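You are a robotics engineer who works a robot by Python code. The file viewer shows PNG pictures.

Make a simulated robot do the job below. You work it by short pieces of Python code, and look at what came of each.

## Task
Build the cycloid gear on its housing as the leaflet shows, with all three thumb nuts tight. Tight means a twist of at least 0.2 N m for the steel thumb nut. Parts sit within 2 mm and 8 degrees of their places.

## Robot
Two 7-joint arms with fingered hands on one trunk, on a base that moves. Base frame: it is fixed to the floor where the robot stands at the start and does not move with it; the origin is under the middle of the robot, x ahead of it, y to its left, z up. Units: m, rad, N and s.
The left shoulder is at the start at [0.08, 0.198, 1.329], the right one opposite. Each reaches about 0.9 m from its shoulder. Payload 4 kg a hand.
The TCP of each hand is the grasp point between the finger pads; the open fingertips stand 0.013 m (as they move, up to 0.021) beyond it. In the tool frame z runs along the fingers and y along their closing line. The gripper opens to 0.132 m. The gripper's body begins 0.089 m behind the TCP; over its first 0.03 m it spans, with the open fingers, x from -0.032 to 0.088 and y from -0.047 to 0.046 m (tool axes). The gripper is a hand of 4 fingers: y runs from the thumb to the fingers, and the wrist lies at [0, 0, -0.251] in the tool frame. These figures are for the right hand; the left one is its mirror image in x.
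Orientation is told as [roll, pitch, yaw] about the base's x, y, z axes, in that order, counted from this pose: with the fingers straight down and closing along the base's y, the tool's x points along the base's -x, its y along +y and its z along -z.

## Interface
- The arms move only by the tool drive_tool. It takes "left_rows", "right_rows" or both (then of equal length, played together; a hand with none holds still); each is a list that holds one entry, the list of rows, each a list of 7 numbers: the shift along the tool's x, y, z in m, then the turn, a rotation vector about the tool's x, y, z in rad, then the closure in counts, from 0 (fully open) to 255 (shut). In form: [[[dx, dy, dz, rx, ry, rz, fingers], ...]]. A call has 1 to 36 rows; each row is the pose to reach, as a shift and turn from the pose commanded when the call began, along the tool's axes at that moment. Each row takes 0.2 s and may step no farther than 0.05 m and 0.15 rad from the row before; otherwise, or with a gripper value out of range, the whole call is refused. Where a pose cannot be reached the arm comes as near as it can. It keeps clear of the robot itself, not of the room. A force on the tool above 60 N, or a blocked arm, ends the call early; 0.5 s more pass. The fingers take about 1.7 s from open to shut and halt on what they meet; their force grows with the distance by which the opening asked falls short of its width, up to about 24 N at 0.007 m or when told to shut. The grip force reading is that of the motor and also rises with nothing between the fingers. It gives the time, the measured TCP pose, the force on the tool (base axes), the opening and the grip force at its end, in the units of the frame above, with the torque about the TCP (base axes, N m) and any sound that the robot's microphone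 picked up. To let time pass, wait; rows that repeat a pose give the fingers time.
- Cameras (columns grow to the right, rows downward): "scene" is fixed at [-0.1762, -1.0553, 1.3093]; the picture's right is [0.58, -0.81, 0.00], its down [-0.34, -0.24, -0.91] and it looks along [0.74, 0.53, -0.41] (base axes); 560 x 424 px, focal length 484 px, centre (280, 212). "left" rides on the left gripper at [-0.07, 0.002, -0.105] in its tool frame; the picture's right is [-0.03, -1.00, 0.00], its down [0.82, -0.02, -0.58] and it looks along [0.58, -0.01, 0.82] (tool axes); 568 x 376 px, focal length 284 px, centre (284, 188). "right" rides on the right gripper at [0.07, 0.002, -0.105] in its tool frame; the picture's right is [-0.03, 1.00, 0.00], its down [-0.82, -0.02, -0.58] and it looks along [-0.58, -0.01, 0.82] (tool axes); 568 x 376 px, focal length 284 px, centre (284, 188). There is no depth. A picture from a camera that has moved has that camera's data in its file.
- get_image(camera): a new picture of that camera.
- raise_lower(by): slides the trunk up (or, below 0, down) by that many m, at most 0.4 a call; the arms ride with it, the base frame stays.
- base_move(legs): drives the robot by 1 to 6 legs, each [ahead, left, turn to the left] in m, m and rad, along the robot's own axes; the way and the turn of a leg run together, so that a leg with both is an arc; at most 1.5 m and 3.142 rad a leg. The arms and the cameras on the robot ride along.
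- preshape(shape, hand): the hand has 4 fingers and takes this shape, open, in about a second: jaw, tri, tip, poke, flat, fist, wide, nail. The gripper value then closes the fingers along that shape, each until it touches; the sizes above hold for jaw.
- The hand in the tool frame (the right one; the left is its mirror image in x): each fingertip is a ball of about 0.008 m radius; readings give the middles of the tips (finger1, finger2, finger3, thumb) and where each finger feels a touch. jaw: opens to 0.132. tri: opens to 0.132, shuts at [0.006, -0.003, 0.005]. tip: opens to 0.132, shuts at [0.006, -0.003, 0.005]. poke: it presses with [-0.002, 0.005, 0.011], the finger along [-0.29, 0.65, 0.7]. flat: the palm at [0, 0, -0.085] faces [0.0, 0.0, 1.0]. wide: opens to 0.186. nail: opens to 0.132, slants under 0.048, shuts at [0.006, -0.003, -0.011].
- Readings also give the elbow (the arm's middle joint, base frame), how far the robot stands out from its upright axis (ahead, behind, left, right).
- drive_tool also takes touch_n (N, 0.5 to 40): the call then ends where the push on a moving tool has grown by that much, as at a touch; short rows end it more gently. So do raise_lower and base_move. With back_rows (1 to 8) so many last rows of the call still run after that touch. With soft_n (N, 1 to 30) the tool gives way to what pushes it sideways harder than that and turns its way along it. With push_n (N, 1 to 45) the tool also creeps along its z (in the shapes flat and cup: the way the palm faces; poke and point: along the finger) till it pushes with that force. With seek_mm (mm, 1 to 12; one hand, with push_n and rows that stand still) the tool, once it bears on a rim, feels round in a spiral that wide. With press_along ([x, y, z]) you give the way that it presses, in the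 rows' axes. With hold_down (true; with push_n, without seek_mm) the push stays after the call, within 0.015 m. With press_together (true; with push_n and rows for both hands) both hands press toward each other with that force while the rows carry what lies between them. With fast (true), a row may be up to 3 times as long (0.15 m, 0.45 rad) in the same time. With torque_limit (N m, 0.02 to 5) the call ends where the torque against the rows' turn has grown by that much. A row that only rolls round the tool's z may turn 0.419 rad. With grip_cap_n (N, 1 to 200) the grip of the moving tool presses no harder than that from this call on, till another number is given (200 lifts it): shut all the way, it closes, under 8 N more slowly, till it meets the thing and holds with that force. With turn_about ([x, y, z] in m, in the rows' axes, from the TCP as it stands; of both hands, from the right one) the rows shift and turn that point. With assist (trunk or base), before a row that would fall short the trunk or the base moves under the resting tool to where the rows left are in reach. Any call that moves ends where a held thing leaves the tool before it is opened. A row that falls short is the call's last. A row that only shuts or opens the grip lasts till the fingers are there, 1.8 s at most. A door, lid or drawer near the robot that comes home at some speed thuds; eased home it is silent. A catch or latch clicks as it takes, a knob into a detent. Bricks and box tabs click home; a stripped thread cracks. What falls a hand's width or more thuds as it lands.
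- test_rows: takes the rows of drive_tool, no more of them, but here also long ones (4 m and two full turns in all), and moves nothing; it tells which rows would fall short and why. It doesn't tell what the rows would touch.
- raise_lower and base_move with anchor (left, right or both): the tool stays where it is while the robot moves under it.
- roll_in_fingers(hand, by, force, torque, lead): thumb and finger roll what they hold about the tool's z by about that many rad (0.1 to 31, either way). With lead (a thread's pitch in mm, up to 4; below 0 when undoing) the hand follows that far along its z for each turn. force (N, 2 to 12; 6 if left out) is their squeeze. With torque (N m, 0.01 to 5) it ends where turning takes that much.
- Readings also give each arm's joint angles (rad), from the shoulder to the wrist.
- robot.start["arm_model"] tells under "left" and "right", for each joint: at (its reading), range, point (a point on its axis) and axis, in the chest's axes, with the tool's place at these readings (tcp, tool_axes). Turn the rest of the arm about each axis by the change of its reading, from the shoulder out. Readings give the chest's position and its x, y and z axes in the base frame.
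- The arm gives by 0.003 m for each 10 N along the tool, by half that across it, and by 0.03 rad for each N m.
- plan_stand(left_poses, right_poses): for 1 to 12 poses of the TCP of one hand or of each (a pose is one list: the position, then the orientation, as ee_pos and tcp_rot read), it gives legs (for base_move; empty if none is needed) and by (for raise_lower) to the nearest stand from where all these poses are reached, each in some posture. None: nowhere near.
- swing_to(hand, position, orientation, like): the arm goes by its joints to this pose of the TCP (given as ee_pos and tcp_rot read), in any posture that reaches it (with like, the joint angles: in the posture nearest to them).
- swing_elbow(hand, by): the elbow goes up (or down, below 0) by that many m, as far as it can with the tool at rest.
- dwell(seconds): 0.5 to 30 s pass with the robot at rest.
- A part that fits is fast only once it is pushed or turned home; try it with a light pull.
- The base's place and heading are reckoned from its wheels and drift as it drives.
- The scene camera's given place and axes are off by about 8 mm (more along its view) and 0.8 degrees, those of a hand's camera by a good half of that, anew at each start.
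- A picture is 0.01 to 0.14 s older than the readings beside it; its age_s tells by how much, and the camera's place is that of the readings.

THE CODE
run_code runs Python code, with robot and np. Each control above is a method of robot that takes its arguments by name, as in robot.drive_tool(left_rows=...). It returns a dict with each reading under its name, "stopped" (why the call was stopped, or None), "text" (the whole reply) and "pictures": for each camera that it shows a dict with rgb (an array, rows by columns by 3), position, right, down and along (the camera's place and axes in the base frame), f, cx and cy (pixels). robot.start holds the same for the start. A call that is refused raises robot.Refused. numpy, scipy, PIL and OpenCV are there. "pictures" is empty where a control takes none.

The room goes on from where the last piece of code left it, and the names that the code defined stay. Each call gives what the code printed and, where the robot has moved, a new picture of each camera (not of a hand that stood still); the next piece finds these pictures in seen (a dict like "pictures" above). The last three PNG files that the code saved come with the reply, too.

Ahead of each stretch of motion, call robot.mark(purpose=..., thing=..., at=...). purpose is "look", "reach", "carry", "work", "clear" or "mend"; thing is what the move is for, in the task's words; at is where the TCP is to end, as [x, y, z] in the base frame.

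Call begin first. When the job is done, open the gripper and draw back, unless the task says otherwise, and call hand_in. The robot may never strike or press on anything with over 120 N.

Request:
begin()

```text
The code runs in /workdir/runs/start0.
time: 0.0
left_ee_pos: [0.6026, 0.1972, 1.0423]
left_tcp_rot: [0.0, 0.003, 0.0]
left_force: [0.1, -0.4, -0.4]
left_ft_torque: [0.01, 0.02, 0.02]
left_width: 0.1319
left_grip_force: 0.1
left_shape: jaw
left_fingertips: [[-0.0177, 0.0742, 0.0055], [0.0176, 0.074, 0.0052], [0.0177, -0.0735, 0.0044], [-0.0181, -0.0738, 0.0052]]
left_joint angles: [-0.002, 0.36, 1.271, 0.314, 2.133, 2.531, -2.578]
left_elbow: [0.3014, 0.1954, 1.2192]
right_ee_pos: [0.3993, -0.2272, 0.9867]
right_tcp_rot: [-0.001, 0.003, -0.002]
right_force: [0.2, -0.8, 0.7]
right_ft_torque: [0.01, 0.0, 0.01]
right_width: 0.132
right_grip_force: 0.1
right_shape: jaw
right_fingertips: [[0.018, 0.0744, 0.0051], [-0.0173, 0.0739, 0.005], [-0.0179, -0.0738, 0.0049], [0.0181, -0.0738, 0.0048]]
right_joint angles: [0.091, -0.782, 1.641, 1.204, 1.847, 2.861, 0.185]
right_elbow: [0.1121, -0.1989, 1.1287]
trunk travel left (down, up): [-0.738, 0.102]
robot x, y, heading: [0.0003, 0.0007, -0.005]
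stands out: [0.699, 0.275, 0.28, 0.309]
chest position: [0.0029, -0.0011, 1.3284]
chest axes: [[1.0, 0.0, -0.0022], [0.0, 1.0, 0.0001], [0.0022, -0.0001, 1.0]]
at 0 s; pictures: scene, right, left
```

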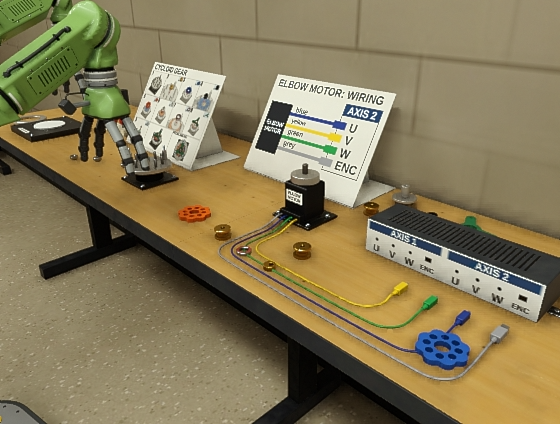

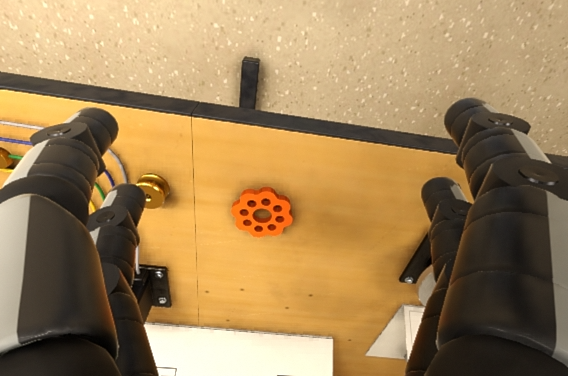

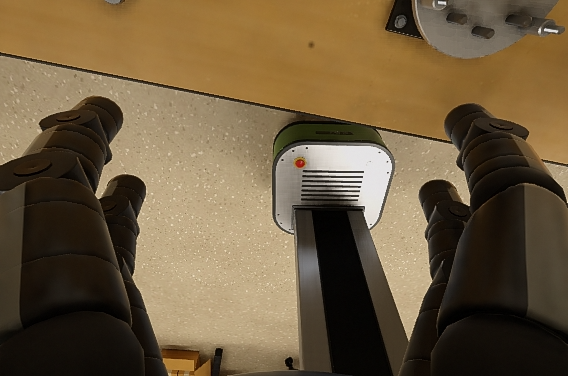

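```python
from PIL import Image
import cv2, os
print(os.getcwd())
print(robot.start.keys())
P=robot.start['pictures']
for k,v in P.items():
    print(k,{a:b for a,b in v.items() if a!='rgb'})
def crop(img,box,s,name):
    im=Image.fromarray(img).crop(box)
    im=im.resize((int(im.width*s),int(im.height*s)),Image.LANCZOS); im.save(name); return im
crop(P['scene']['rgb'],(110,50,250,200),7,'a.png')
crop(P['scene']['rgb'],(160,140,560,400),3.5,'b.png')
crop(P['scene']['rgb'],(0,60,200,220),6,'c.png')
print(robot.start['arm_model'])
```

```text
/workdir/runs/start0
dict_keys(['stopped', 'text', 'time', 'left_ee_pos', 'left_tcp_rot', 'left_force', 'left_ft_torque', 'left_width', 'left_grip_force', 'left_shape', 'left_fingertips', 'left_joint angles', 'left_elbow', 'right_ee_pos', 'right_tcp_rot', 'right_force', 'right_ft_torque', 'right_width', 'right_grip_force', 'right_shape', 'right_fingertips', 'right_joint angles', 'right_elbow', 'trunk travel left (down, up)', 'robot x, y, heading', 'stands out', 'chest position', 'chest axes', 'pictures', 'arm_model'])
scene {'position': array([-0.1762, -1.0553,  1.3093]), 'right': array([ 0.582 , -0.8132,  0.    ]), 'down': array([-0.3355, -0.2401, -0.9109]), 'along': array([ 0.7408,  0.5301, -0.4125]), 'f': 483.8, 'cx': 280.0, 'cy': 212.0, 'age_s': 0.094}
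right {'position': array([ 0.3283, -0.2249,  1.0907]), 'right': array([ 2.610e-02,  9.997e-01, -2.000e-04]), 'down': array([ 0.8171, -0.0211,  0.5761]), 'along': array([ 0.576 , -0.0152, -0.8173]), 'f': 284.4, 'cx': 284.0, 'cy': 188.0, 'age_s': 0.041}
left {'position': array([0.6761, 0.2001, 1.148 ]), 'right': array([ 2.530e-02, -9.997e-01, -8.000e-04]), 'down': array([-0.8149, -0.0211,  0.5792]), 'along': array([-0.579 , -0.014 , -0.8151]), 'f': 284.4, 'cx': 284.0, 'cy': 188.0, 'age_s': 0.031}
{'left': {'at': [-0.00157, 0.35884, 1.27147, 0.31433, 2.13332, 2.53073, -2.57733], 'range': [[-1.8675, 1.8675], [-1.15192, 2.16421], [-0.45379, 1.65806], [0.03491, 2.56563], [-2.86234, 2.86234], [-2.86234, 2.86234], [-3.00197, 3.00197]], 'point': [[0.0769, 0.1976, 0.1003], [0.0771, 0.1976, 0.0003], [0.1364, 0.1975, -0.1568], [0.3018, 0.1972, -0.1105], [0.4058, 0.1971, -0.1082], [0.5988, 0.1968, -0.032], [0.5991, 0.1967, -0.102]], 'axis': [[-0.0022, 0.0001, 1.0], [-0.0017, -1.0, 0.0001], [-0.0017, -1.0, 0.0001], [-0.0017, -1.0, 0.0001], [-0.9301, 0.0015, -0.3672], [-0.7334, 0.4631, 0.4976], [-0.0034, 0.0002, 1.0]], 'slides': [False, False, False, False, False, False, False], 'tcp': [0.5997, 0.1967, -0.2833], 'tool_axes': [[-1.0, -0.0001, -0.0034], [-0.0001, 1.0, -0.0002], [0.0034, -0.0002, -1.0]]}, 'right': {'at': [0.09058, -0.78243, 1.64009, 1.20375, 1.84673, 2.86025, 0.18535], 'range': [[-1.8675, 1.8675], [-1.15192, 2.16421], [-0.45379, 1.65806], [0.03491, 2.56563], [-2.86234, 2.86234], [-2.86234, 2.86234], [-3.00197, 3.00197]], 'point': [[0.0769, -0.1974, 0.1004], [0.0771, -0.1974, 0.0003], [-0.0406, -0.1867, -0.119], [0.1096, -0.2004, -0.2013], [0.2122, -0.2097, -0.1869], [0.3943, -0.2262, -0.0887], [0.3945, -0.2263, -0.1587]], 'axis': [[0.0022, -0.0001, -1.0], [-0.0905, -0.9959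, -0.0001], [-0.0905, -0.9959, -0.0001], [-0.0905, -0.9959, -0.0001], [0.8774, -0.0798, 0.4731], [0.8528, 0.1595, -0.4973], [0.0034, 0.0, -1.0]], 'slides': [False, False, False, False, False, False, False], 'tcp': [0.3951, -0.2263, -0.34], 'tool_axes': [[-1.0, 0.0, -0.0034], [0.0, 1.0, 0.0], [0.0034, 0.0, -1.0]]}}
at 0 s; pictures: a.png, b.png, c.png
```

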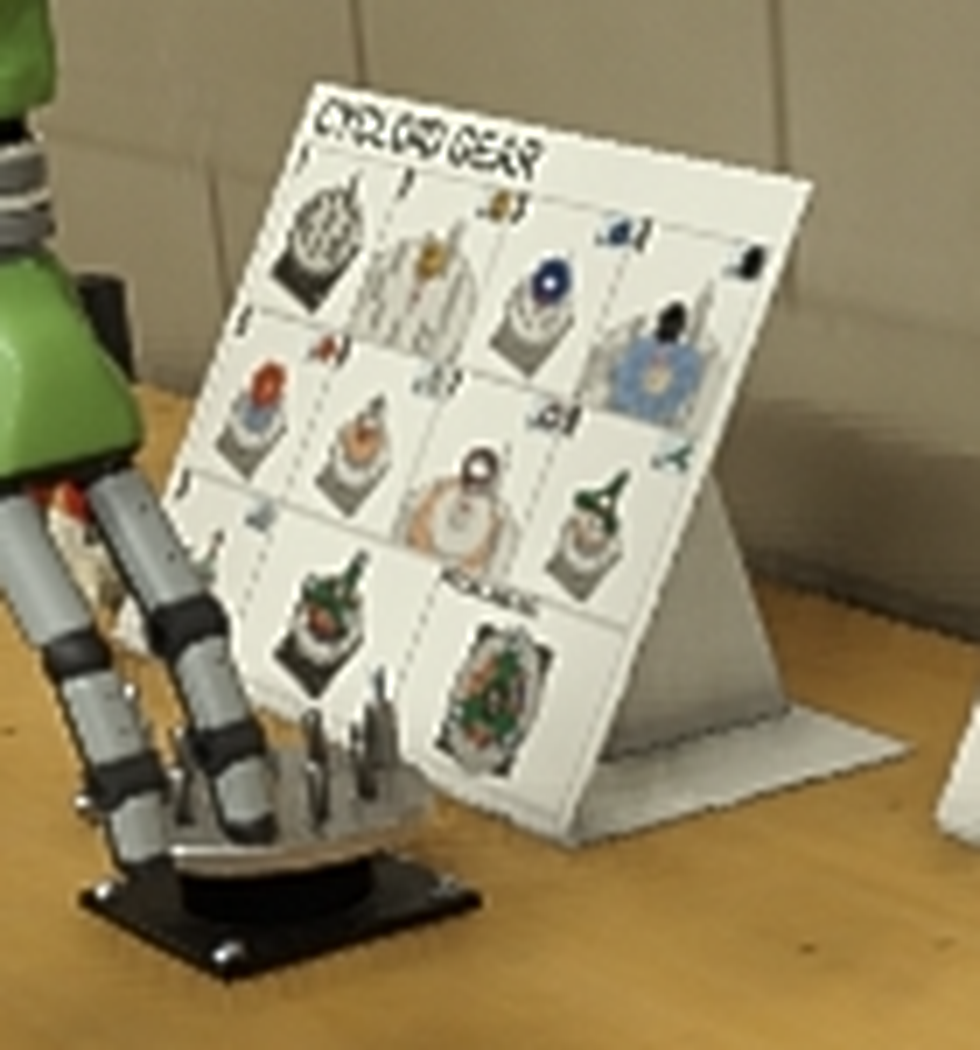

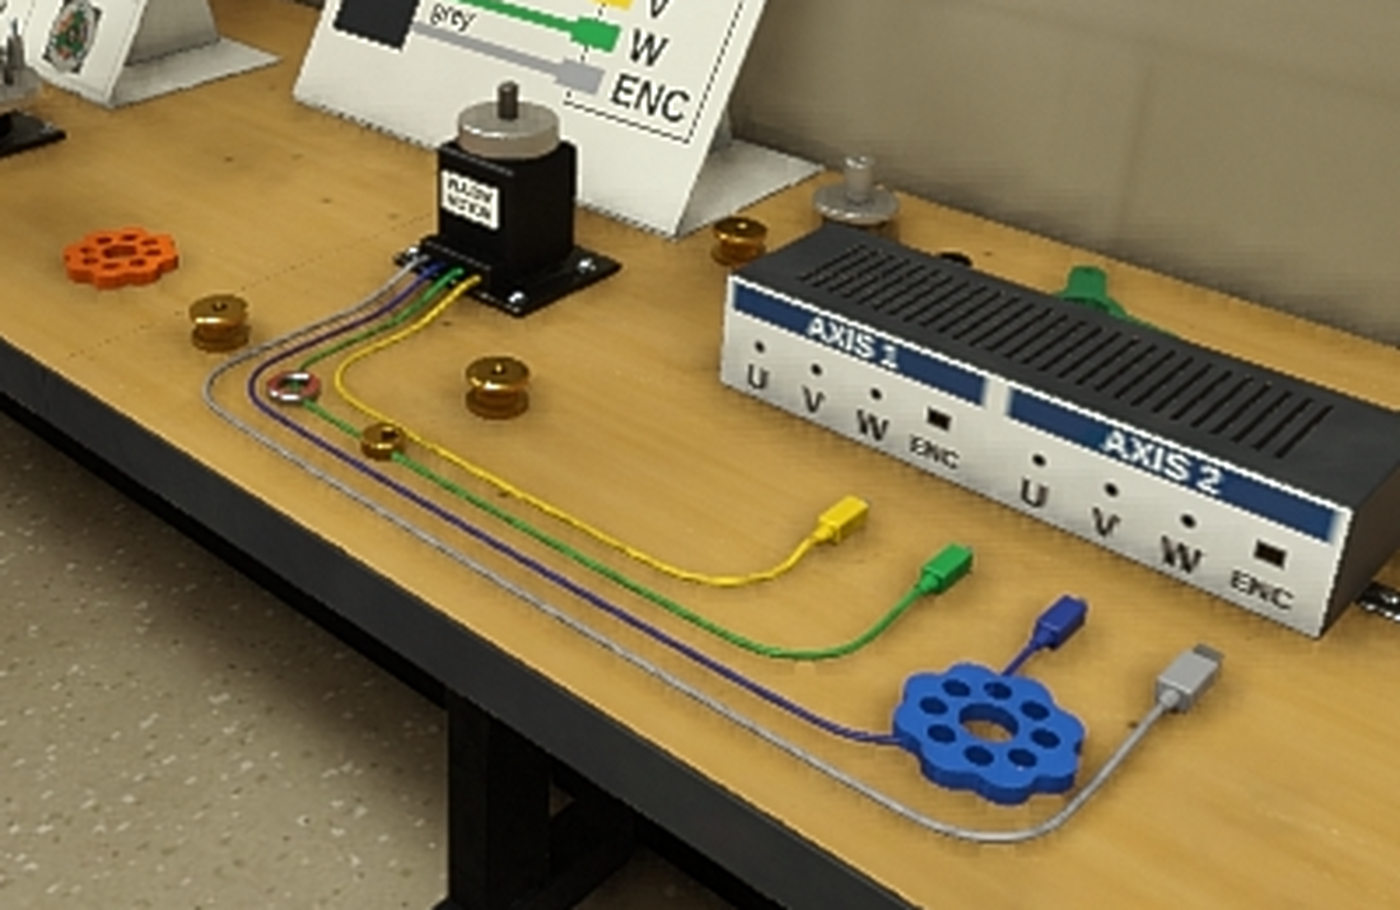

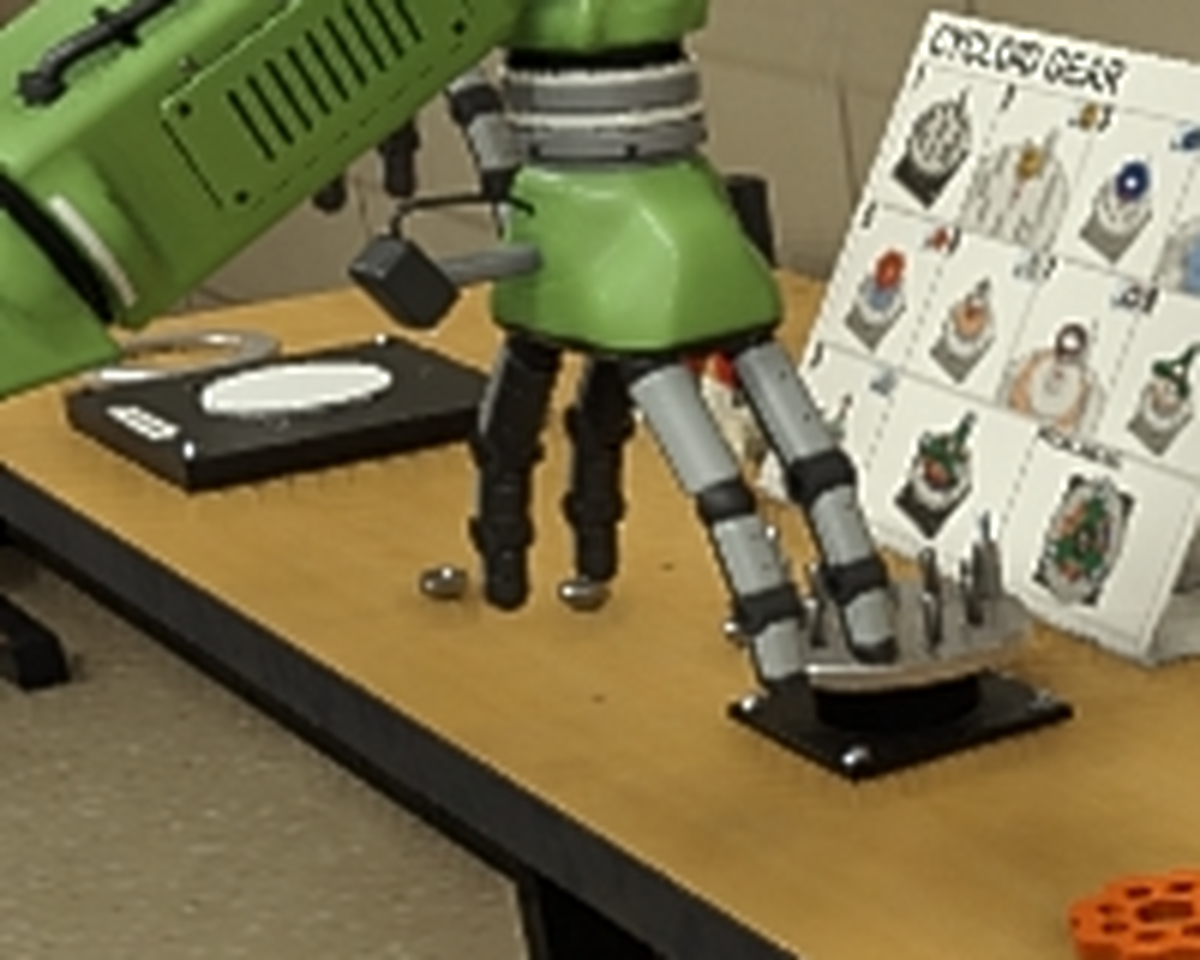

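```python
from scipy.spatial.transform import Rotation as Rot
np.set_printoptions(precision=4,suppress=True,linewidth=160)
def ray(c,u,v):
    d=np.array(c['along'])+np.array(c['right'])*(u-c['cx'])/c['f']+np.array(c['down'])*(v-c['cy'])/c['f']
    return np.array(c['position'],float),d/np.linalg.norm(d)
def onz(c,u,v,z):
    o,d=ray(c,u,v); return o+d*(z-o[2])/d[2]
def tri(*obs):
    A=np.zeros((3,3));b=np.zeros(3);R=[ray(*o) for o in obs]
    for o,d in R:
        M=np.eye(3)-np.outer(d,d);A+=M;b+=M@o
    p=np.linalg.solve(A,b)
    return p,[float(np.linalg.norm(np.cross(p-o,d))) for o,d in R]
def proj(c,p):
    q=np.array(p)-c['position'];z=q@c['along']
    return np.array([c['cx']+c['f']*(q@c['right'])/z,c['cy']+c['f']*(q@c['down'])/z])
S0,R0,L0=P['scene'],P['right'],P['left']
print('orange',tri((S0,194.5,212),(R0,262,214)))
print('brass',tri((S0,222.8,228),(R0,150,192)))
crop(R0['rgb'],(0,100,300,376),4,'a.png')
crop(L0['rgb'],(368,0,568,100),6,'b.png')
crop(R0['rgb'],(300,150,568,376),4,'c.png')
```

```text
orange (array([ 0.568 , -0.2612,  0.8196]), [0.007724757532266201, 0.0077247575322663626])
brass (array([ 0.5262, -0.3893,  0.828 ]), [0.009581210991115158, 0.009581210991115117])
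at 0 s; pictures: a.png, b.png, c.png
```

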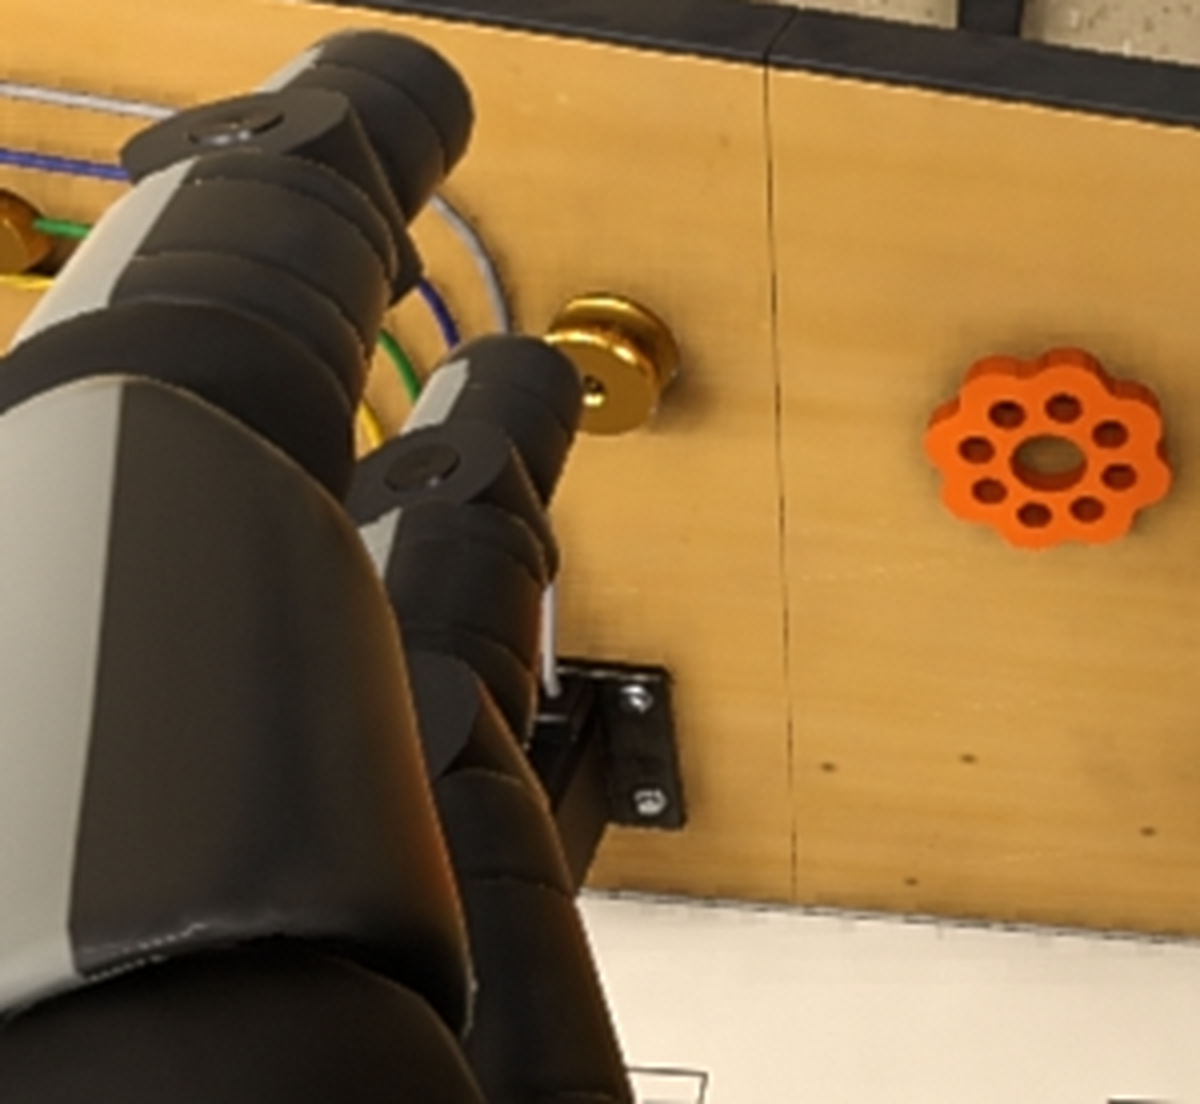

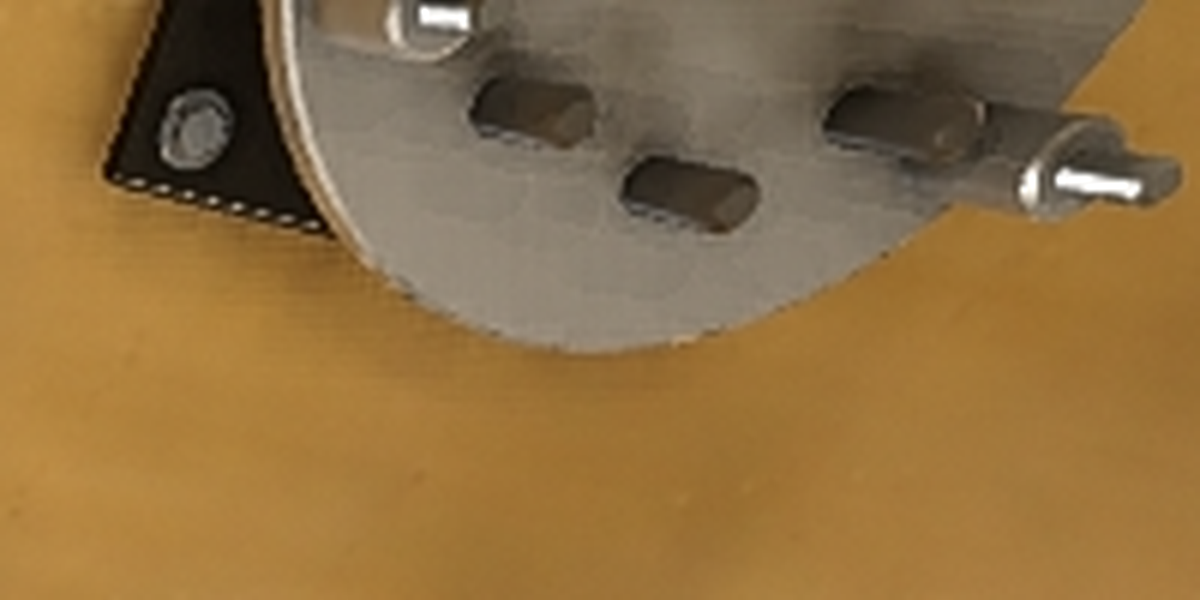

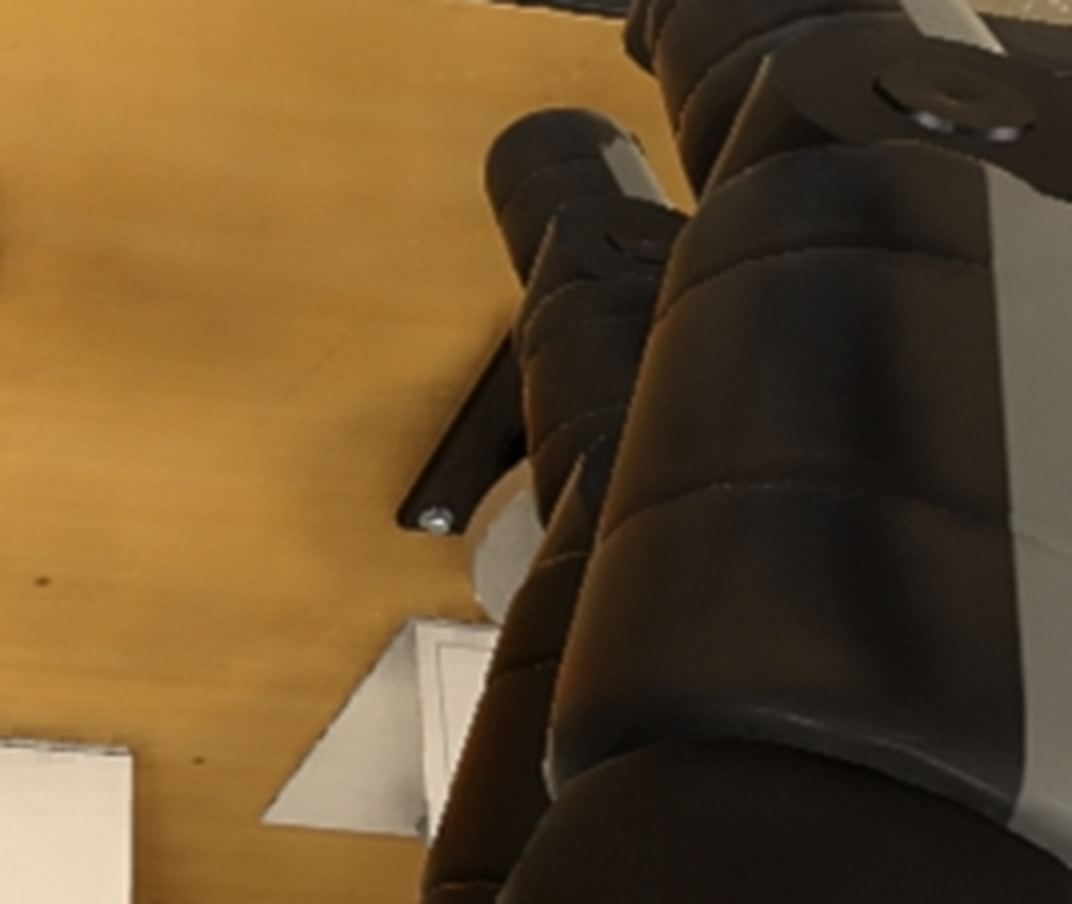

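```python
zt=0.81
pts={'housing corner near':(142.5,190),'housing corner L':(121.5,179),'housing corner R':(179,179),'leaf BR':(191.5,171),'leaf stand back':(240,157),'leaf BL':(126.5,141),
'orange':(194.5,215),'brass1':(222.8,236),'brass2':(302,255),'brass3':(371,212),'bearing':(244,253),'cam brass':(269,268),'blue':(442,352),'output':(405,204),'black':(433,216),'green':(471,228),
'nut1':(74,159),'nut2':(97,161),'nut3':(123,166),'edgeA':(0,137),'edgeB':(160,238),'edgeC':(448,424),'box FL':(366,249),'box FR':(537,322),'motor':(308,229),'backedge1':(415,190),'backedge2':(560,239),'wiring BL':(244,168),'wiring BR':(353,207)}
for k,(u,v) in pts.items(): print(k,onz(S0,u,v,zt))
print('Rcam edges',onz(R0,0,87,zt),onz(R0,430,149,zt),onz(R0,400,280,zt),onz(R0,404,305,zt),onz(R0,366,355,zt))
print('Lcam',onz(L0,0,55,zt),onz(L0,440,138,zt),onz(L0,385,30,zt),onz(L0,116,0,zt))
```

```text
housing corner near [ 0.6185 -0.0164  0.81  ]
housing corner L [0.6404 0.1031 0.81  ]
housing corner R [ 0.739  -0.0346  0.81  ]
leaf BR [ 0.8107 -0.0141  0.81  ]
leaf stand back [ 1.0049 -0.0458  0.81  ]
leaf BL [0.9079 0.4191 0.81  ]
orange [ 0.5831 -0.2525  0.81  ]
brass1 [ 0.5387 -0.3851  0.81  ]
brass2 [ 0.57   -0.5779  0.81  ]
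brass3 [ 0.853  -0.5988  0.81  ]
bearing [ 0.506  -0.4739  0.81  ]
cam brass [ 0.4878 -0.5532  0.81  ]
blue [ 0.4431 -0.9162  0.81  ]
output [ 0.9503 -0.6483  0.81  ]
black [ 0.9199 -0.7332  0.81  ]
green [ 0.9061 -0.8284  0.81  ]
nut1 [0.6696 0.386  0.81  ]
nut2 [0.701  0.3063 0.81  ]
nut3 [0.7183 0.1962 0.81  ]
edgeA [0.663 0.855 0.81 ]
edgeB [ 0.4497 -0.2774  0.81  ]
edgeC [ 0.3134 -0.9676  0.81  ]
box FL [ 0.6715 -0.6751  0.81  ]
box FR [ 0.6084 -1.0202  0.81  ]
motor [ 0.6805 -0.5222  0.81  ]
backedge1 [ 1.0596 -0.6327  0.81  ]
backedge2 [ 0.9649 -1.0057  0.81  ]
wiring BL [ 0.9264 -0.1277  0.81  ]
wiring BR [ 0.8545 -0.5476  0.81  ]
Rcam edges [ 0.3997 -0.5013  0.81  ] [ 0.4778 -0.068   0.81  ] [ 0.7068 -0.0533  0.81  ] [ 0.7748 -0.0324  0.81  ] [ 0.9513 -0.0722  0.81  ]
Lcam [0.6066 0.5098 0.81  ] [ 0.5207 -0.0057  0.81  ] [0.6412 0.0939 0.81  ] [0.6605 0.3668 0.81  ]
at 0 s; pictures: none, as the robot has not moved
```

```python
print('foot1 tip',onz(S0,43,277,0.0),'foot1 leg',onz(S0,103,258,0.0))
print('foot2',onz(S0,300,420,0.0),onz(S0,262,420,0.04),onz(S0,330,398,0.04))
print('foot R cam',onz(R0,251,57,0.0),onz(R0,251,60,0.04),onz(R0,247,105,0.04))
for z in (0.2,0.25,0.3): print('base',z,onz(L0,333,142,z),onz(L0,274,200,z),onz(L0,394,200,z),onz(L0,330,207,z))
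# leaflet
BR=onz(S0,191.5,171,zt);BL=onz(S0,126.5,141,zt)
e=(BL-BR)/np.linalg.norm(BL-BR);print(e,np.linalg.norm(BL-BR))
def onplane(c,u,v,p0,n):
    o,d=ray(c,u,v);return o+d*((p0-o)@n)/(d@n)
e=np.array([0.174,0.985,0])
TR=onplane(S0,226,76.5,BR,e);print('TR',TR,np.linalg.norm(TR-BR))
up=(TR-BR)/np.linalg.norm(TR-BR);n=np.cross(up,e);print('n',n)
TL=onplane(S0,155,62,BR,n);print('TL',TL,np.linalg.norm(TL-TR))
# rectify leaflet
src=np.float32([[155,62],[226,76.5],[191.5,171],[126.5,141]]);dst=np.float32([[0,0],[1260,0],[1260,900],[0,900]])
H=cv2.getPerspectiveTransform(src,dst)
ims=[robot.get_image(camera='scene')['pictures']['scene']['rgb'].astype(float) for i in range(6)]
avg=np.mean(ims,0).astype(np.uint8)
Image.fromarray(cv2.warpPerspective(avg,H,(1260,900),flags=cv2.INTER_CUBIC)).save('a.png')
crop(avg,(350,170,500,250),8,'b.png')
crop(avg,(200,215,330,285),9,'c.png')
```

```text
foot1 tip [0.8289 1.1385 0.    ] foot1 leg [1.1249 1.0559 0.    ]
foot2 [ 0.8343 -0.415   0.    ] [ 0.7313 -0.3337  0.04  ] [ 0.9421 -0.4666  0.04  ]
foot R cam [ 0.5264 -0.3473  0.    ] [ 0.5286 -0.3437  0.04  ] [ 0.6846 -0.3732  0.04  ]
base 0.2 [0.2142 0.0094 0.2   ] [-0.0604  0.2244  0.2   ] [-0.0473 -0.2812  0.2   ] [-0.0922 -0.0161  0.2   ]
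base 0.25 [0.2386 0.0195 0.25  ] [-0.0216  0.2231  0.25  ] [-0.0092 -0.2558  0.25  ] [-0.0517 -0.0047  0.25  ]
base 0.3 [0.2629 0.0295 0.3   ] [0.0173 0.2218 0.3   ] [ 0.029  -0.2304  0.3   ] [-0.0112  0.0067  0.3   ]
[0.2188 0.9758 0.    ] 0.44399749782239983
TR [ 0.9592 -0.0404  1.0772] 0.3067959613097866
n [-0.8578  0.1515  0.4917]
TL [1.0338 0.3642 1.0826] 0.41139317978711026
at 0 s; pictures: a.png, b.png, c.png
```

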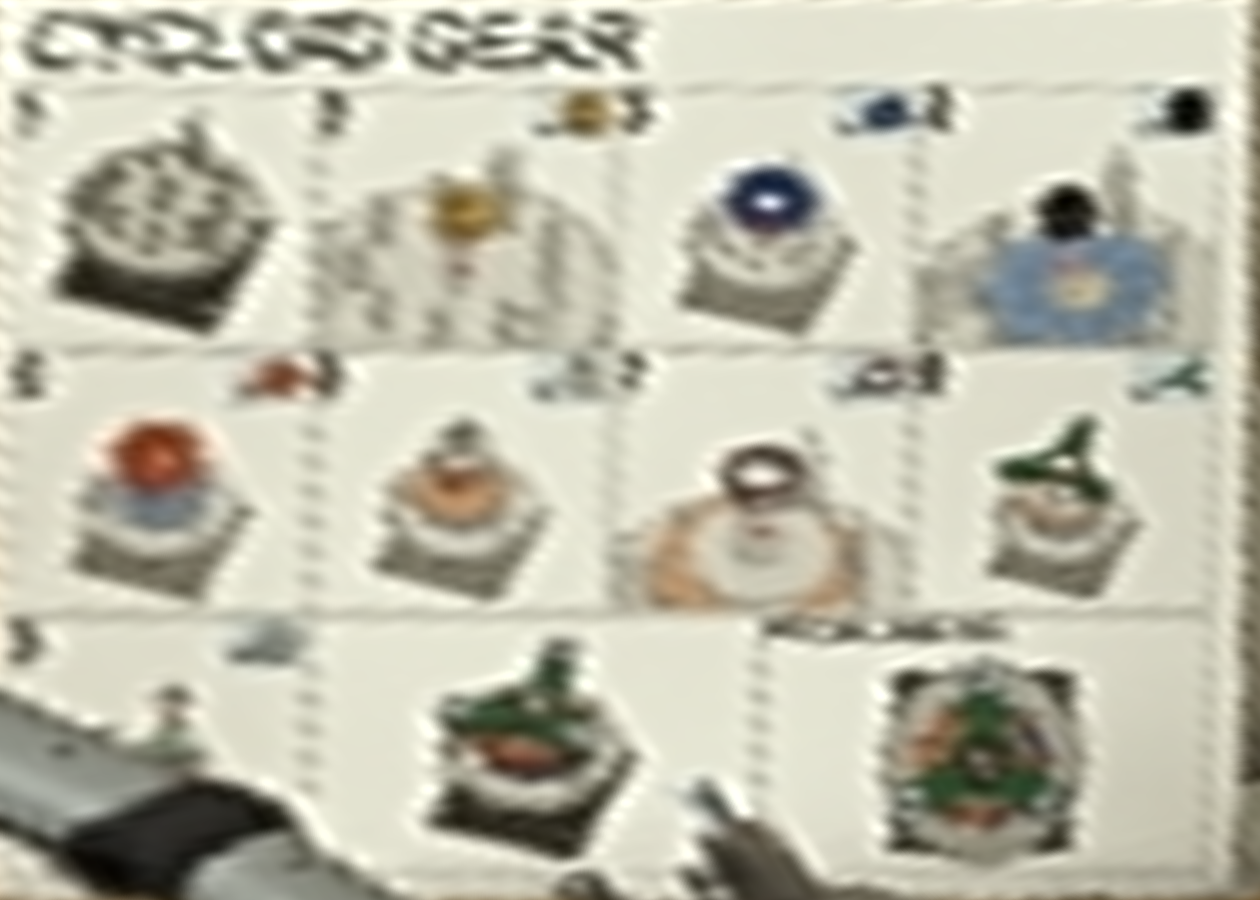

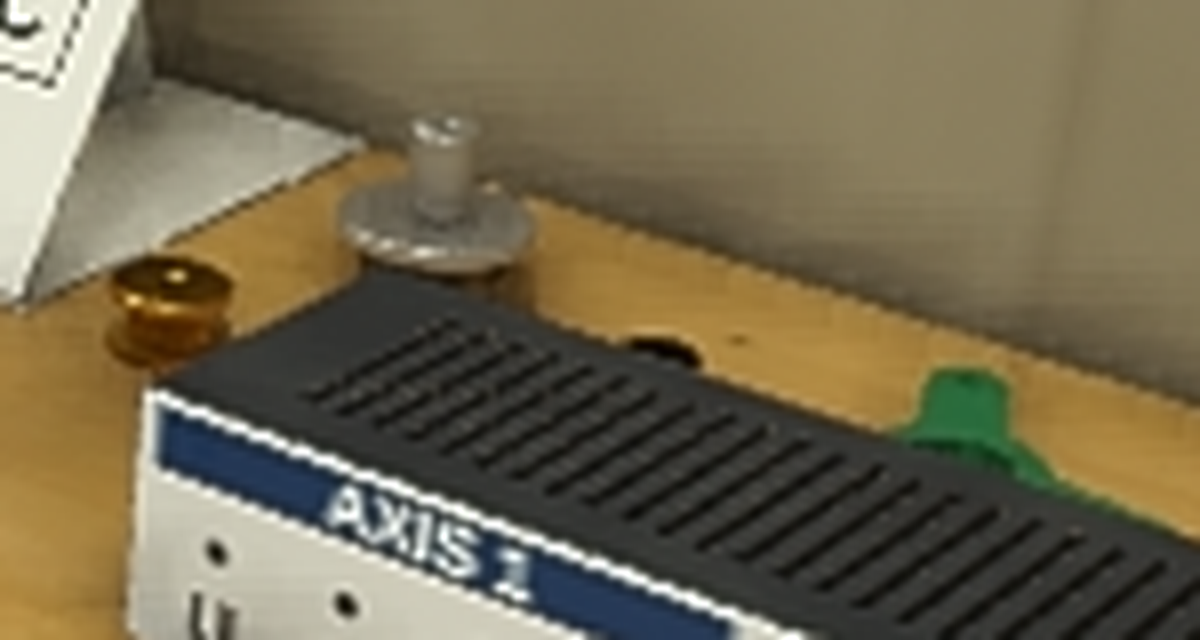

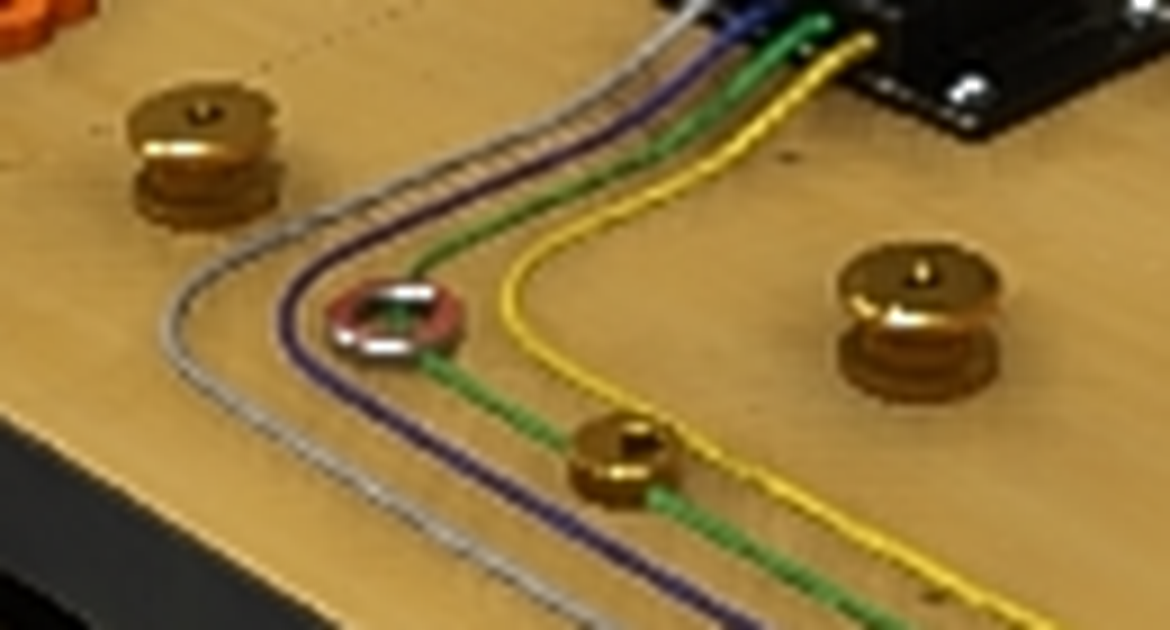

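```python
from scipy.spatial.transform import Slerp
RZ0=np.diag([-1.,1,-1])
def Rof(rpy): return Rot.from_euler('xyz',rpy).as_matrix()@RZ0
def rpyof(R): return Rot.from_matrix(R@RZ0).as_euler('xyz')
def Rdown(yaw,pitch=0,roll=0): return Rof([roll,pitch,yaw])
ST={'last':robot.start}
GR={'left':0,'right':0}
def pose(h,r=None):
    r=r or ST['last']; return np.array(r[h+'_ee_pos'],float),Rof(r[h+'_tcp_rot'])
def note(r,show=True):
    ST['last']=r
    if show:
        print('t',r['time'],'stopped',r['stopped'],'base',r.get('robot x, y, heading'))
        for h in ('left','right'):
            if h+'_ee_pos' in r: print(' ',h,np.array(r[h+'_ee_pos']),np.array(r[h+'_tcp_rot']),'F',r[h+'_force'],'T',r[h+'_ft_torque'],'w',r[h+'_width'],'g',r[h+'_grip_force'])
    return r
def path(p0,R0_,way,step=0.035,rstep=0.13,n=None,ease=True,blend=0.03):
    """way: list of (p,R); returns list of (p,R) samples along a corner-rounded path"""
    Ps=[p0]+[np.array(w[0],float) for w in way];Rs=[R0_]+[w[1] for w in way]
    dp=[];dq=[];
    cost=[max(np.linalg.norm(Ps[i+1]-Ps[i])/step,Rot.from_matrix(Rs[i].T@Rs[i+1]).magnitude()/rstep,1e-3) for i in range(len(way))]
    T=np.r_[0,np.cumsum(cost)]
    sl=Slerp(T,Rot.from_matrix(np.array(Rs)))
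    N=n or int(np.ceil(T[-1]+(1.0 if ease and T[-1]>2 else 0)))
    N=max(N,1)
    w=np.ones(N)
    if ease and N>=4: w[0]=0.55;w[-1]=0.45
    s=np.cumsum(w)/w.sum()*T[-1];s[-1]=T[-1]
    Pa=np.array(Ps)
    f=lambda t:np.array([np.interp(t,T,Pa[:,k]) for k in range(3)])
    out=[]
    for t in s:
        b=min(0.8,t,T[-1]-t) if blend else 0
        p=np.mean([f(t+x) for x in np.linspace(-b,b,5)],0)
        out.append((p,sl([min(t,T[-1])]).as_matrix()[0]))
    return out
def torows(p0,R0_,samples,g):
    gs=g if hasattr(g,'__len__') else [g]*len(samples)
    return [[float(x) for x in list(R0_.T@(p-p0))+list(Rot.from_matrix(R0_.T@R).as_rotvec())]+[float(gg)] for (p,R),gg in zip(samples,gs)]
def test(h,way):
    p0,R0_=pose(h)
    rows=torows(p0,R0_,[(np.array(p,float),R) for p,R in way],GR[h])
    r=robot.test_rows(**{h+'_rows':[rows]});print(r['text'])
for h in ('left','right'):
    p,R=pose(h);c=P[h]
    print(h,R.T@(c['position']-p),R.T@c['right'],R.T@c['down'],R.T@c['along'])
C=(BR+TL)/2
tcp=C+n*0.115
print(tcp)
p0,Rl=pose('left')
for nm,Rt,mid in (('yawpi',Rdown(np.pi-0.175,0.42),Rdown(1.5,0.1)),('pitch',Rdown(-0.175,-1.6),Rdown(-0.1,-0.8))):
    print(nm,Rt[:,2],Rt@np.array([0.58,-0.01,0.82]))
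    test('left',[((p0+tcp)/2,mid),(tcp,Rt)])
```

```text
left [-0.0732  0.0029 -0.1059] [-0.0253 -0.9997  0.0007] [ 0.8166 -0.0211 -0.5768] [ 0.5766 -0.014   0.8168]
right [ 0.0713  0.0021 -0.1038] [-0.0241  0.9997 -0.0009] [-0.8154 -0.02   -0.5785] [-0.5785 -0.0132  0.8156]
[0.8236 0.1925 1.0029]
yawpi [ 0.4015 -0.071  -0.9131] [ 0.8525 -0.1406 -0.5122]
every row is in reach
left fingertips at the last pose, as now bent (base frame): [[0.797, 0.122, 0.993], [0.83, 0.116, 1.007], [0.855, 0.262, 1.007], [0.823, 0.267, 0.993]]
pitch [ 0.9843 -0.174   0.0292] [ 0.8221 -0.1555 -0.5558]
left hand would fall short: row 2 (row 2: joint 5 at its end (1 is at the shoulder); short by 0.1 m and 0.698 rad; another posture of the arm reaches the last pose; with assist the robot looks for a place from which the rows are in reach)
left fingertips at the last pose, as now bent (base frame): [[0.841, 0.264, 1.023], [0.843, 0.264, 0.987], [0.817, 0.118, 0.987], [0.816, 0.118, 1.023]]
at 0 s; pictures: scene
```

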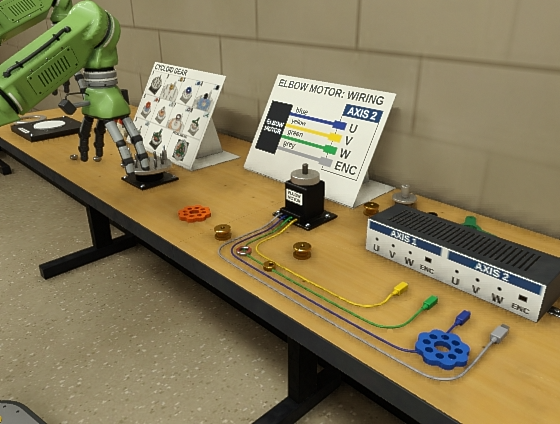

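```python
def go(h,way,g=None,step=0.04,rstep=0.135,n=None,hold=0,show=True,ease=True,**kw):
    p0,R0_=cmd(h)
    sm=path(p0,R0_,way,step,rstep,n,ease)
    sm=sm+[sm[-1]]*hold
    g0=GR[h]
    if g is None: g=g0
    gs=list(g) if hasattr(g,'__len__') else [g]*len(sm)
    rows=torows(p0,R0_,sm,gs)
    r=getattr(robot,'drive_tool')(**{h+'_rows':[rows]},**kw)
    GR[h]=gs[-1]
    note(r,show)
    pm,Rm=pose(h)
    ok=r['stopped'] is None and np.linalg.norm(pm-sm[-1][0])<0.004 and not any(k in kw for k in('push_n','soft_n','assist'))
    CMD[h]=sm[-1] if ok else (pm,Rm)
    return r
CMD={'left':(np.array([0.6026,0.1972,1.0423]),pose('left')[1]),'right':pose('right')}
def cmd(h): return CMD[h]
def resync():
    for h in CMD: CMD[h]=pose(h)
PICS={}
def snap(cam,name,k=3):
    ps=[robot.get_image(camera=cam)['pictures'][cam] for i in range(k)]
    c=dict(ps[-1]);c['rgb']=np.clip(np.mean([p['rgb'].astype(float) for p in ps],0)+0.5,0,255).astype(np.uint8)
    c['all']=[{a:b for a,b in p.items() if a!='rgb'} for p in ps]
    if cam!='scene': c['tcp']=pose(cam)
    c['cam']=cam;c['base']=ST['last'].get('robot x, y, heading')
    PICS[name]=c;return c
def show(c,name='a.png',box=None,s=2.5,rot=True):
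    im=Image.fromarray(c['rgb'])
    if box: im=im.crop(box)
    im=im.resize((int(im.width*s),int(im.height*s)),Image.LANCZOS)
    if rot: im=im.rotate(180)
    im.save(name)
Rread=Rdown(np.pi-0.175,0.42)
t1=C+e*0.09+n*0.10+np.array([0,0,0.005])
p0,Rl=cmd('left')
test('left',[((p0+t1)/2,Rdown(1.5,0.1)),(t1,Rread)])
robot.mark(purpose='look',thing='leaflet',at=t1.tolist())
r=go('left',[((p0+t1)/2+np.array([-0.02,0,0.01]),Rdown(1.5,0.12)),(t1,Rread)],rstep=0.138)
print(r['text'])
c=snap('left','leaf1');show(c)
```

```text
left hand would fall short: row 1, 2 (row 1: the arm is stretched; short by 0.007 m and 0.07 rad; no clear posture reaches the last pose from here; it does with the base 0.1 m ahead and 0.0 to the left; with assist the robot looks for a place from which the rows are in reach)
left fingertips at the last pose, as now bent (base frame): [[0.826, 0.208, 0.99], [0.858, 0.202, 1.005], [0.884, 0.348, 1.005], [0.851, 0.354, 0.99]]
t 3.7 stopped None base [0.0003, 0.0007, -0.005]
  left [0.7484 0.2471 1.022 ] [-0.053  0.2    1.891] F [-0.4, -0.1, 0.5] T [-0.01, -0.02, -0.01] w 0.1319 g 0.1
  right [ 0.3996 -0.2272  0.9866] [-0.001  0.003 -0.002] F [-0.2, 0.4, -0.2] T [0.0, -0.02, -0.03] w 0.132 g 0.0
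time: 3.7
left_ee_pos: [0.7484, 0.2471, 1.022]
left_tcp_rot: [-0.053, 0.2, 1.891]
left_force: [-0.4, -0.1, 0.5]
left_ft_torque: [-0.01, -0.02, -0.01]
left_width: 0.1319
left_grip_force: 0.1
left_shape: jaw
left_fingertips: [[-0.0177, 0.0742, 0.0055], [0.0176, 0.074, 0.0052], [0.0177, -0.0735, 0.0044], [-0.0181, -0.0738, 0.0052]]
left_joint angles: [0.145, 1.45, -0.183, 0.33, 2.758, 1.82, -0.394]
left_elbow: [0.4162, 0.2485, 1.3014]
left hand out of reach, approached as far as the arm can: row 15 (row 15: the arm is stretched; short by 0.008 m and 0.07 rad)
right_ee_pos: [0.3996, -0.2272, 0.9866]
right_tcp_rot: [-0.001, 0.003, -0.002]
right_force: [-0.2, 0.4, -0.2]
right_ft_torque: [0.0, -0.02, -0.03]
right_width: 0.132
right_grip_force: 0.0
right_shape: jaw
right_fingertips: [[0.018, 0.0744, 0.0051], [-0.0173, 0.0739, 0.005], [-0.0179, -0.0738, 0.0049], [0.0181, -0.0738, 0.0048]]
right_joint angles: [0.091, -0.768, 1.599, 1.227, 1.859, 2.847, 0.197]
right_elbow: [0.1102, -0.2003, 1.126]
left joints allow a turn about the tool's z of: [2.618, -3.316]
trunk travel left (down, up): [-0.738, 0.102]
robot x, y, heading: [0.0003, 0.0007, -0.005]
stands out: [0.837, 0.275, 0.36, 0.309]
chest position: [0.0043, 0.0003, 1.3358]
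chest axes: [[1.0, 0.0, -0.0029], [0.0, 1.0, -0.0002], [0.0029, 0.0002, 1.0]]
at 4 s; pictures: scene, left, a.png
```

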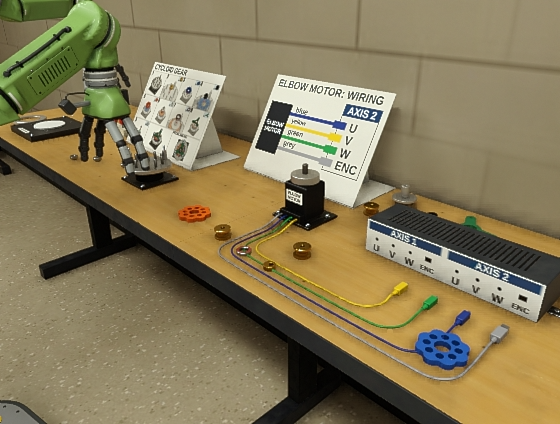

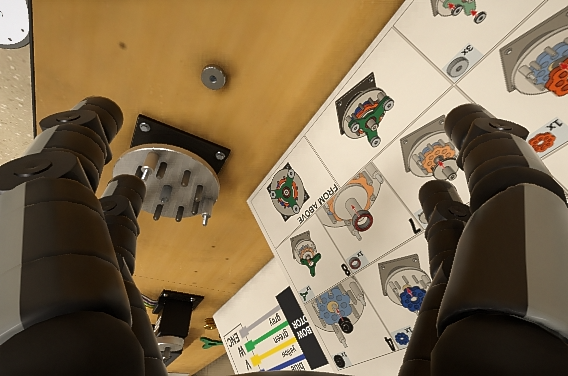

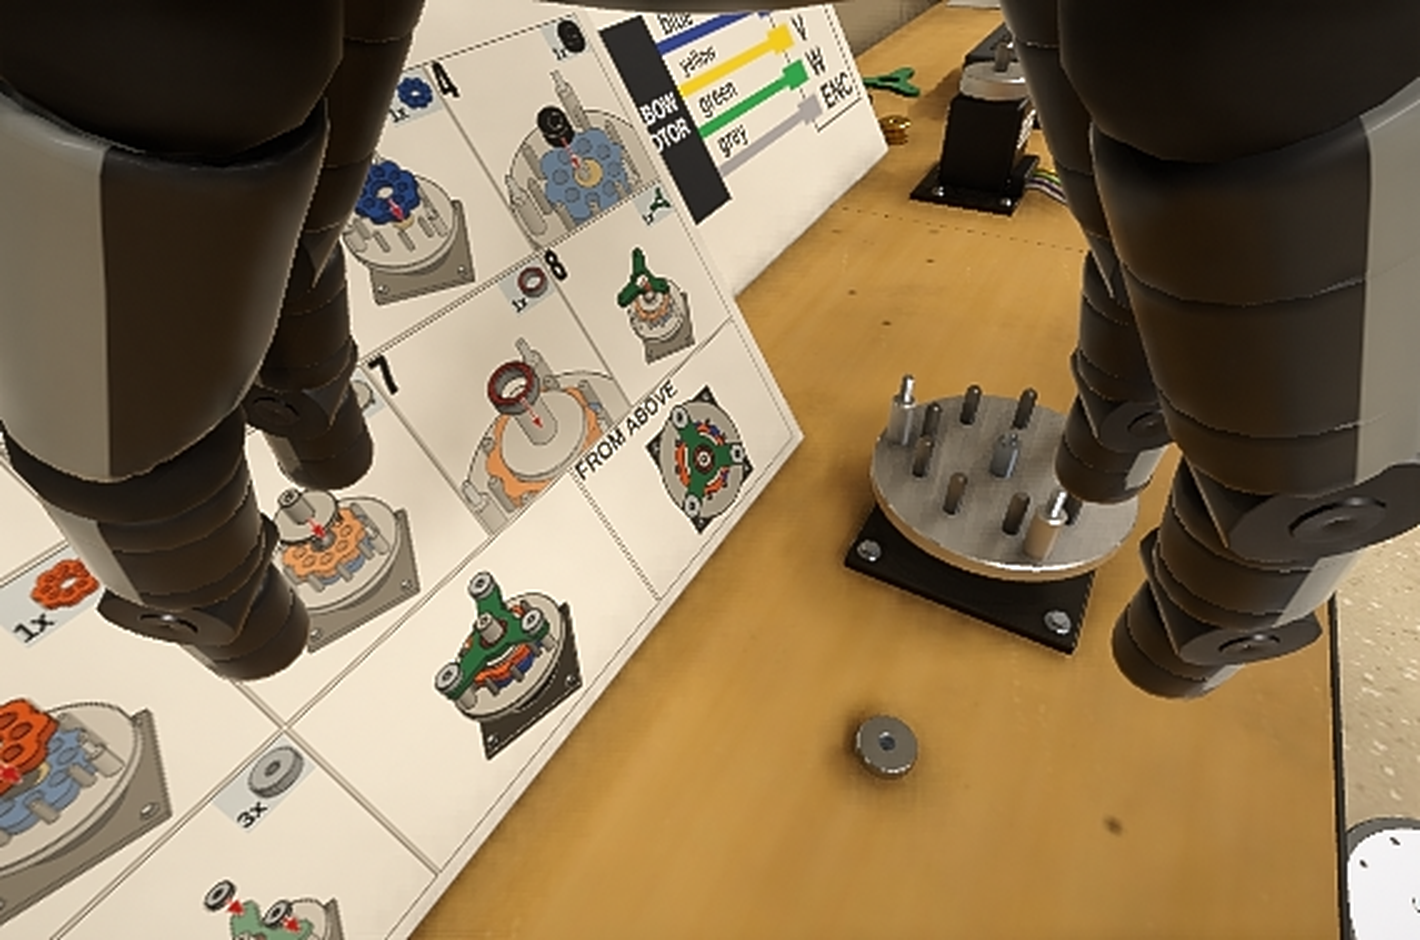

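```python
c=PICS['leaf1']
p,R=c['tcp']
for a in c['all']: print(R.T@(a['position']-p),R.T@a['right'],R.T@a['along'])
def rect(c,o,ex,ey,w,h,res):
    xs=np.arange(0,w,res);ys=np.arange(0,h,res)
    X,Y=np.meshgrid(xs,ys)
    Q=o+X[...,None]*ex+Y[...,None]*ey-c['position']
    z=Q@c['along']
    U=c['cx']+c['f']*(Q@c['right'])/z-0.5;V=c['cy']+c['f']*(Q@c['down'])/z-0.5
    return cv2.remap(c['rgb'],U.astype(np.float32),V.astype(np.float32),cv2.INTER_CUBIC)
Image.fromarray(rect(c,BR+e*0.45+up*0.32,-e,-up,0.48,0.35,0.00035)).save('a.png')
show(c,'b.png',(100,100,250,240),8)
show(c,'c.png',(185,55,245,100),14)
```

```text
[-0.0693 -0.0001 -0.106 ] [-0.0254 -0.9997 -0.0007] [ 0.5769 -0.0152  0.8167]
[-0.0693 -0.0001 -0.106 ] [-0.0254 -0.9997 -0.0007] [ 0.5769 -0.0152  0.8167]
[-0.0693 -0.0001 -0.106 ] [-0.0254 -0.9997 -0.0007] [ 0.5769 -0.0152  0.8167]
at 4 s; pictures: a.png, b.png, c.png
```

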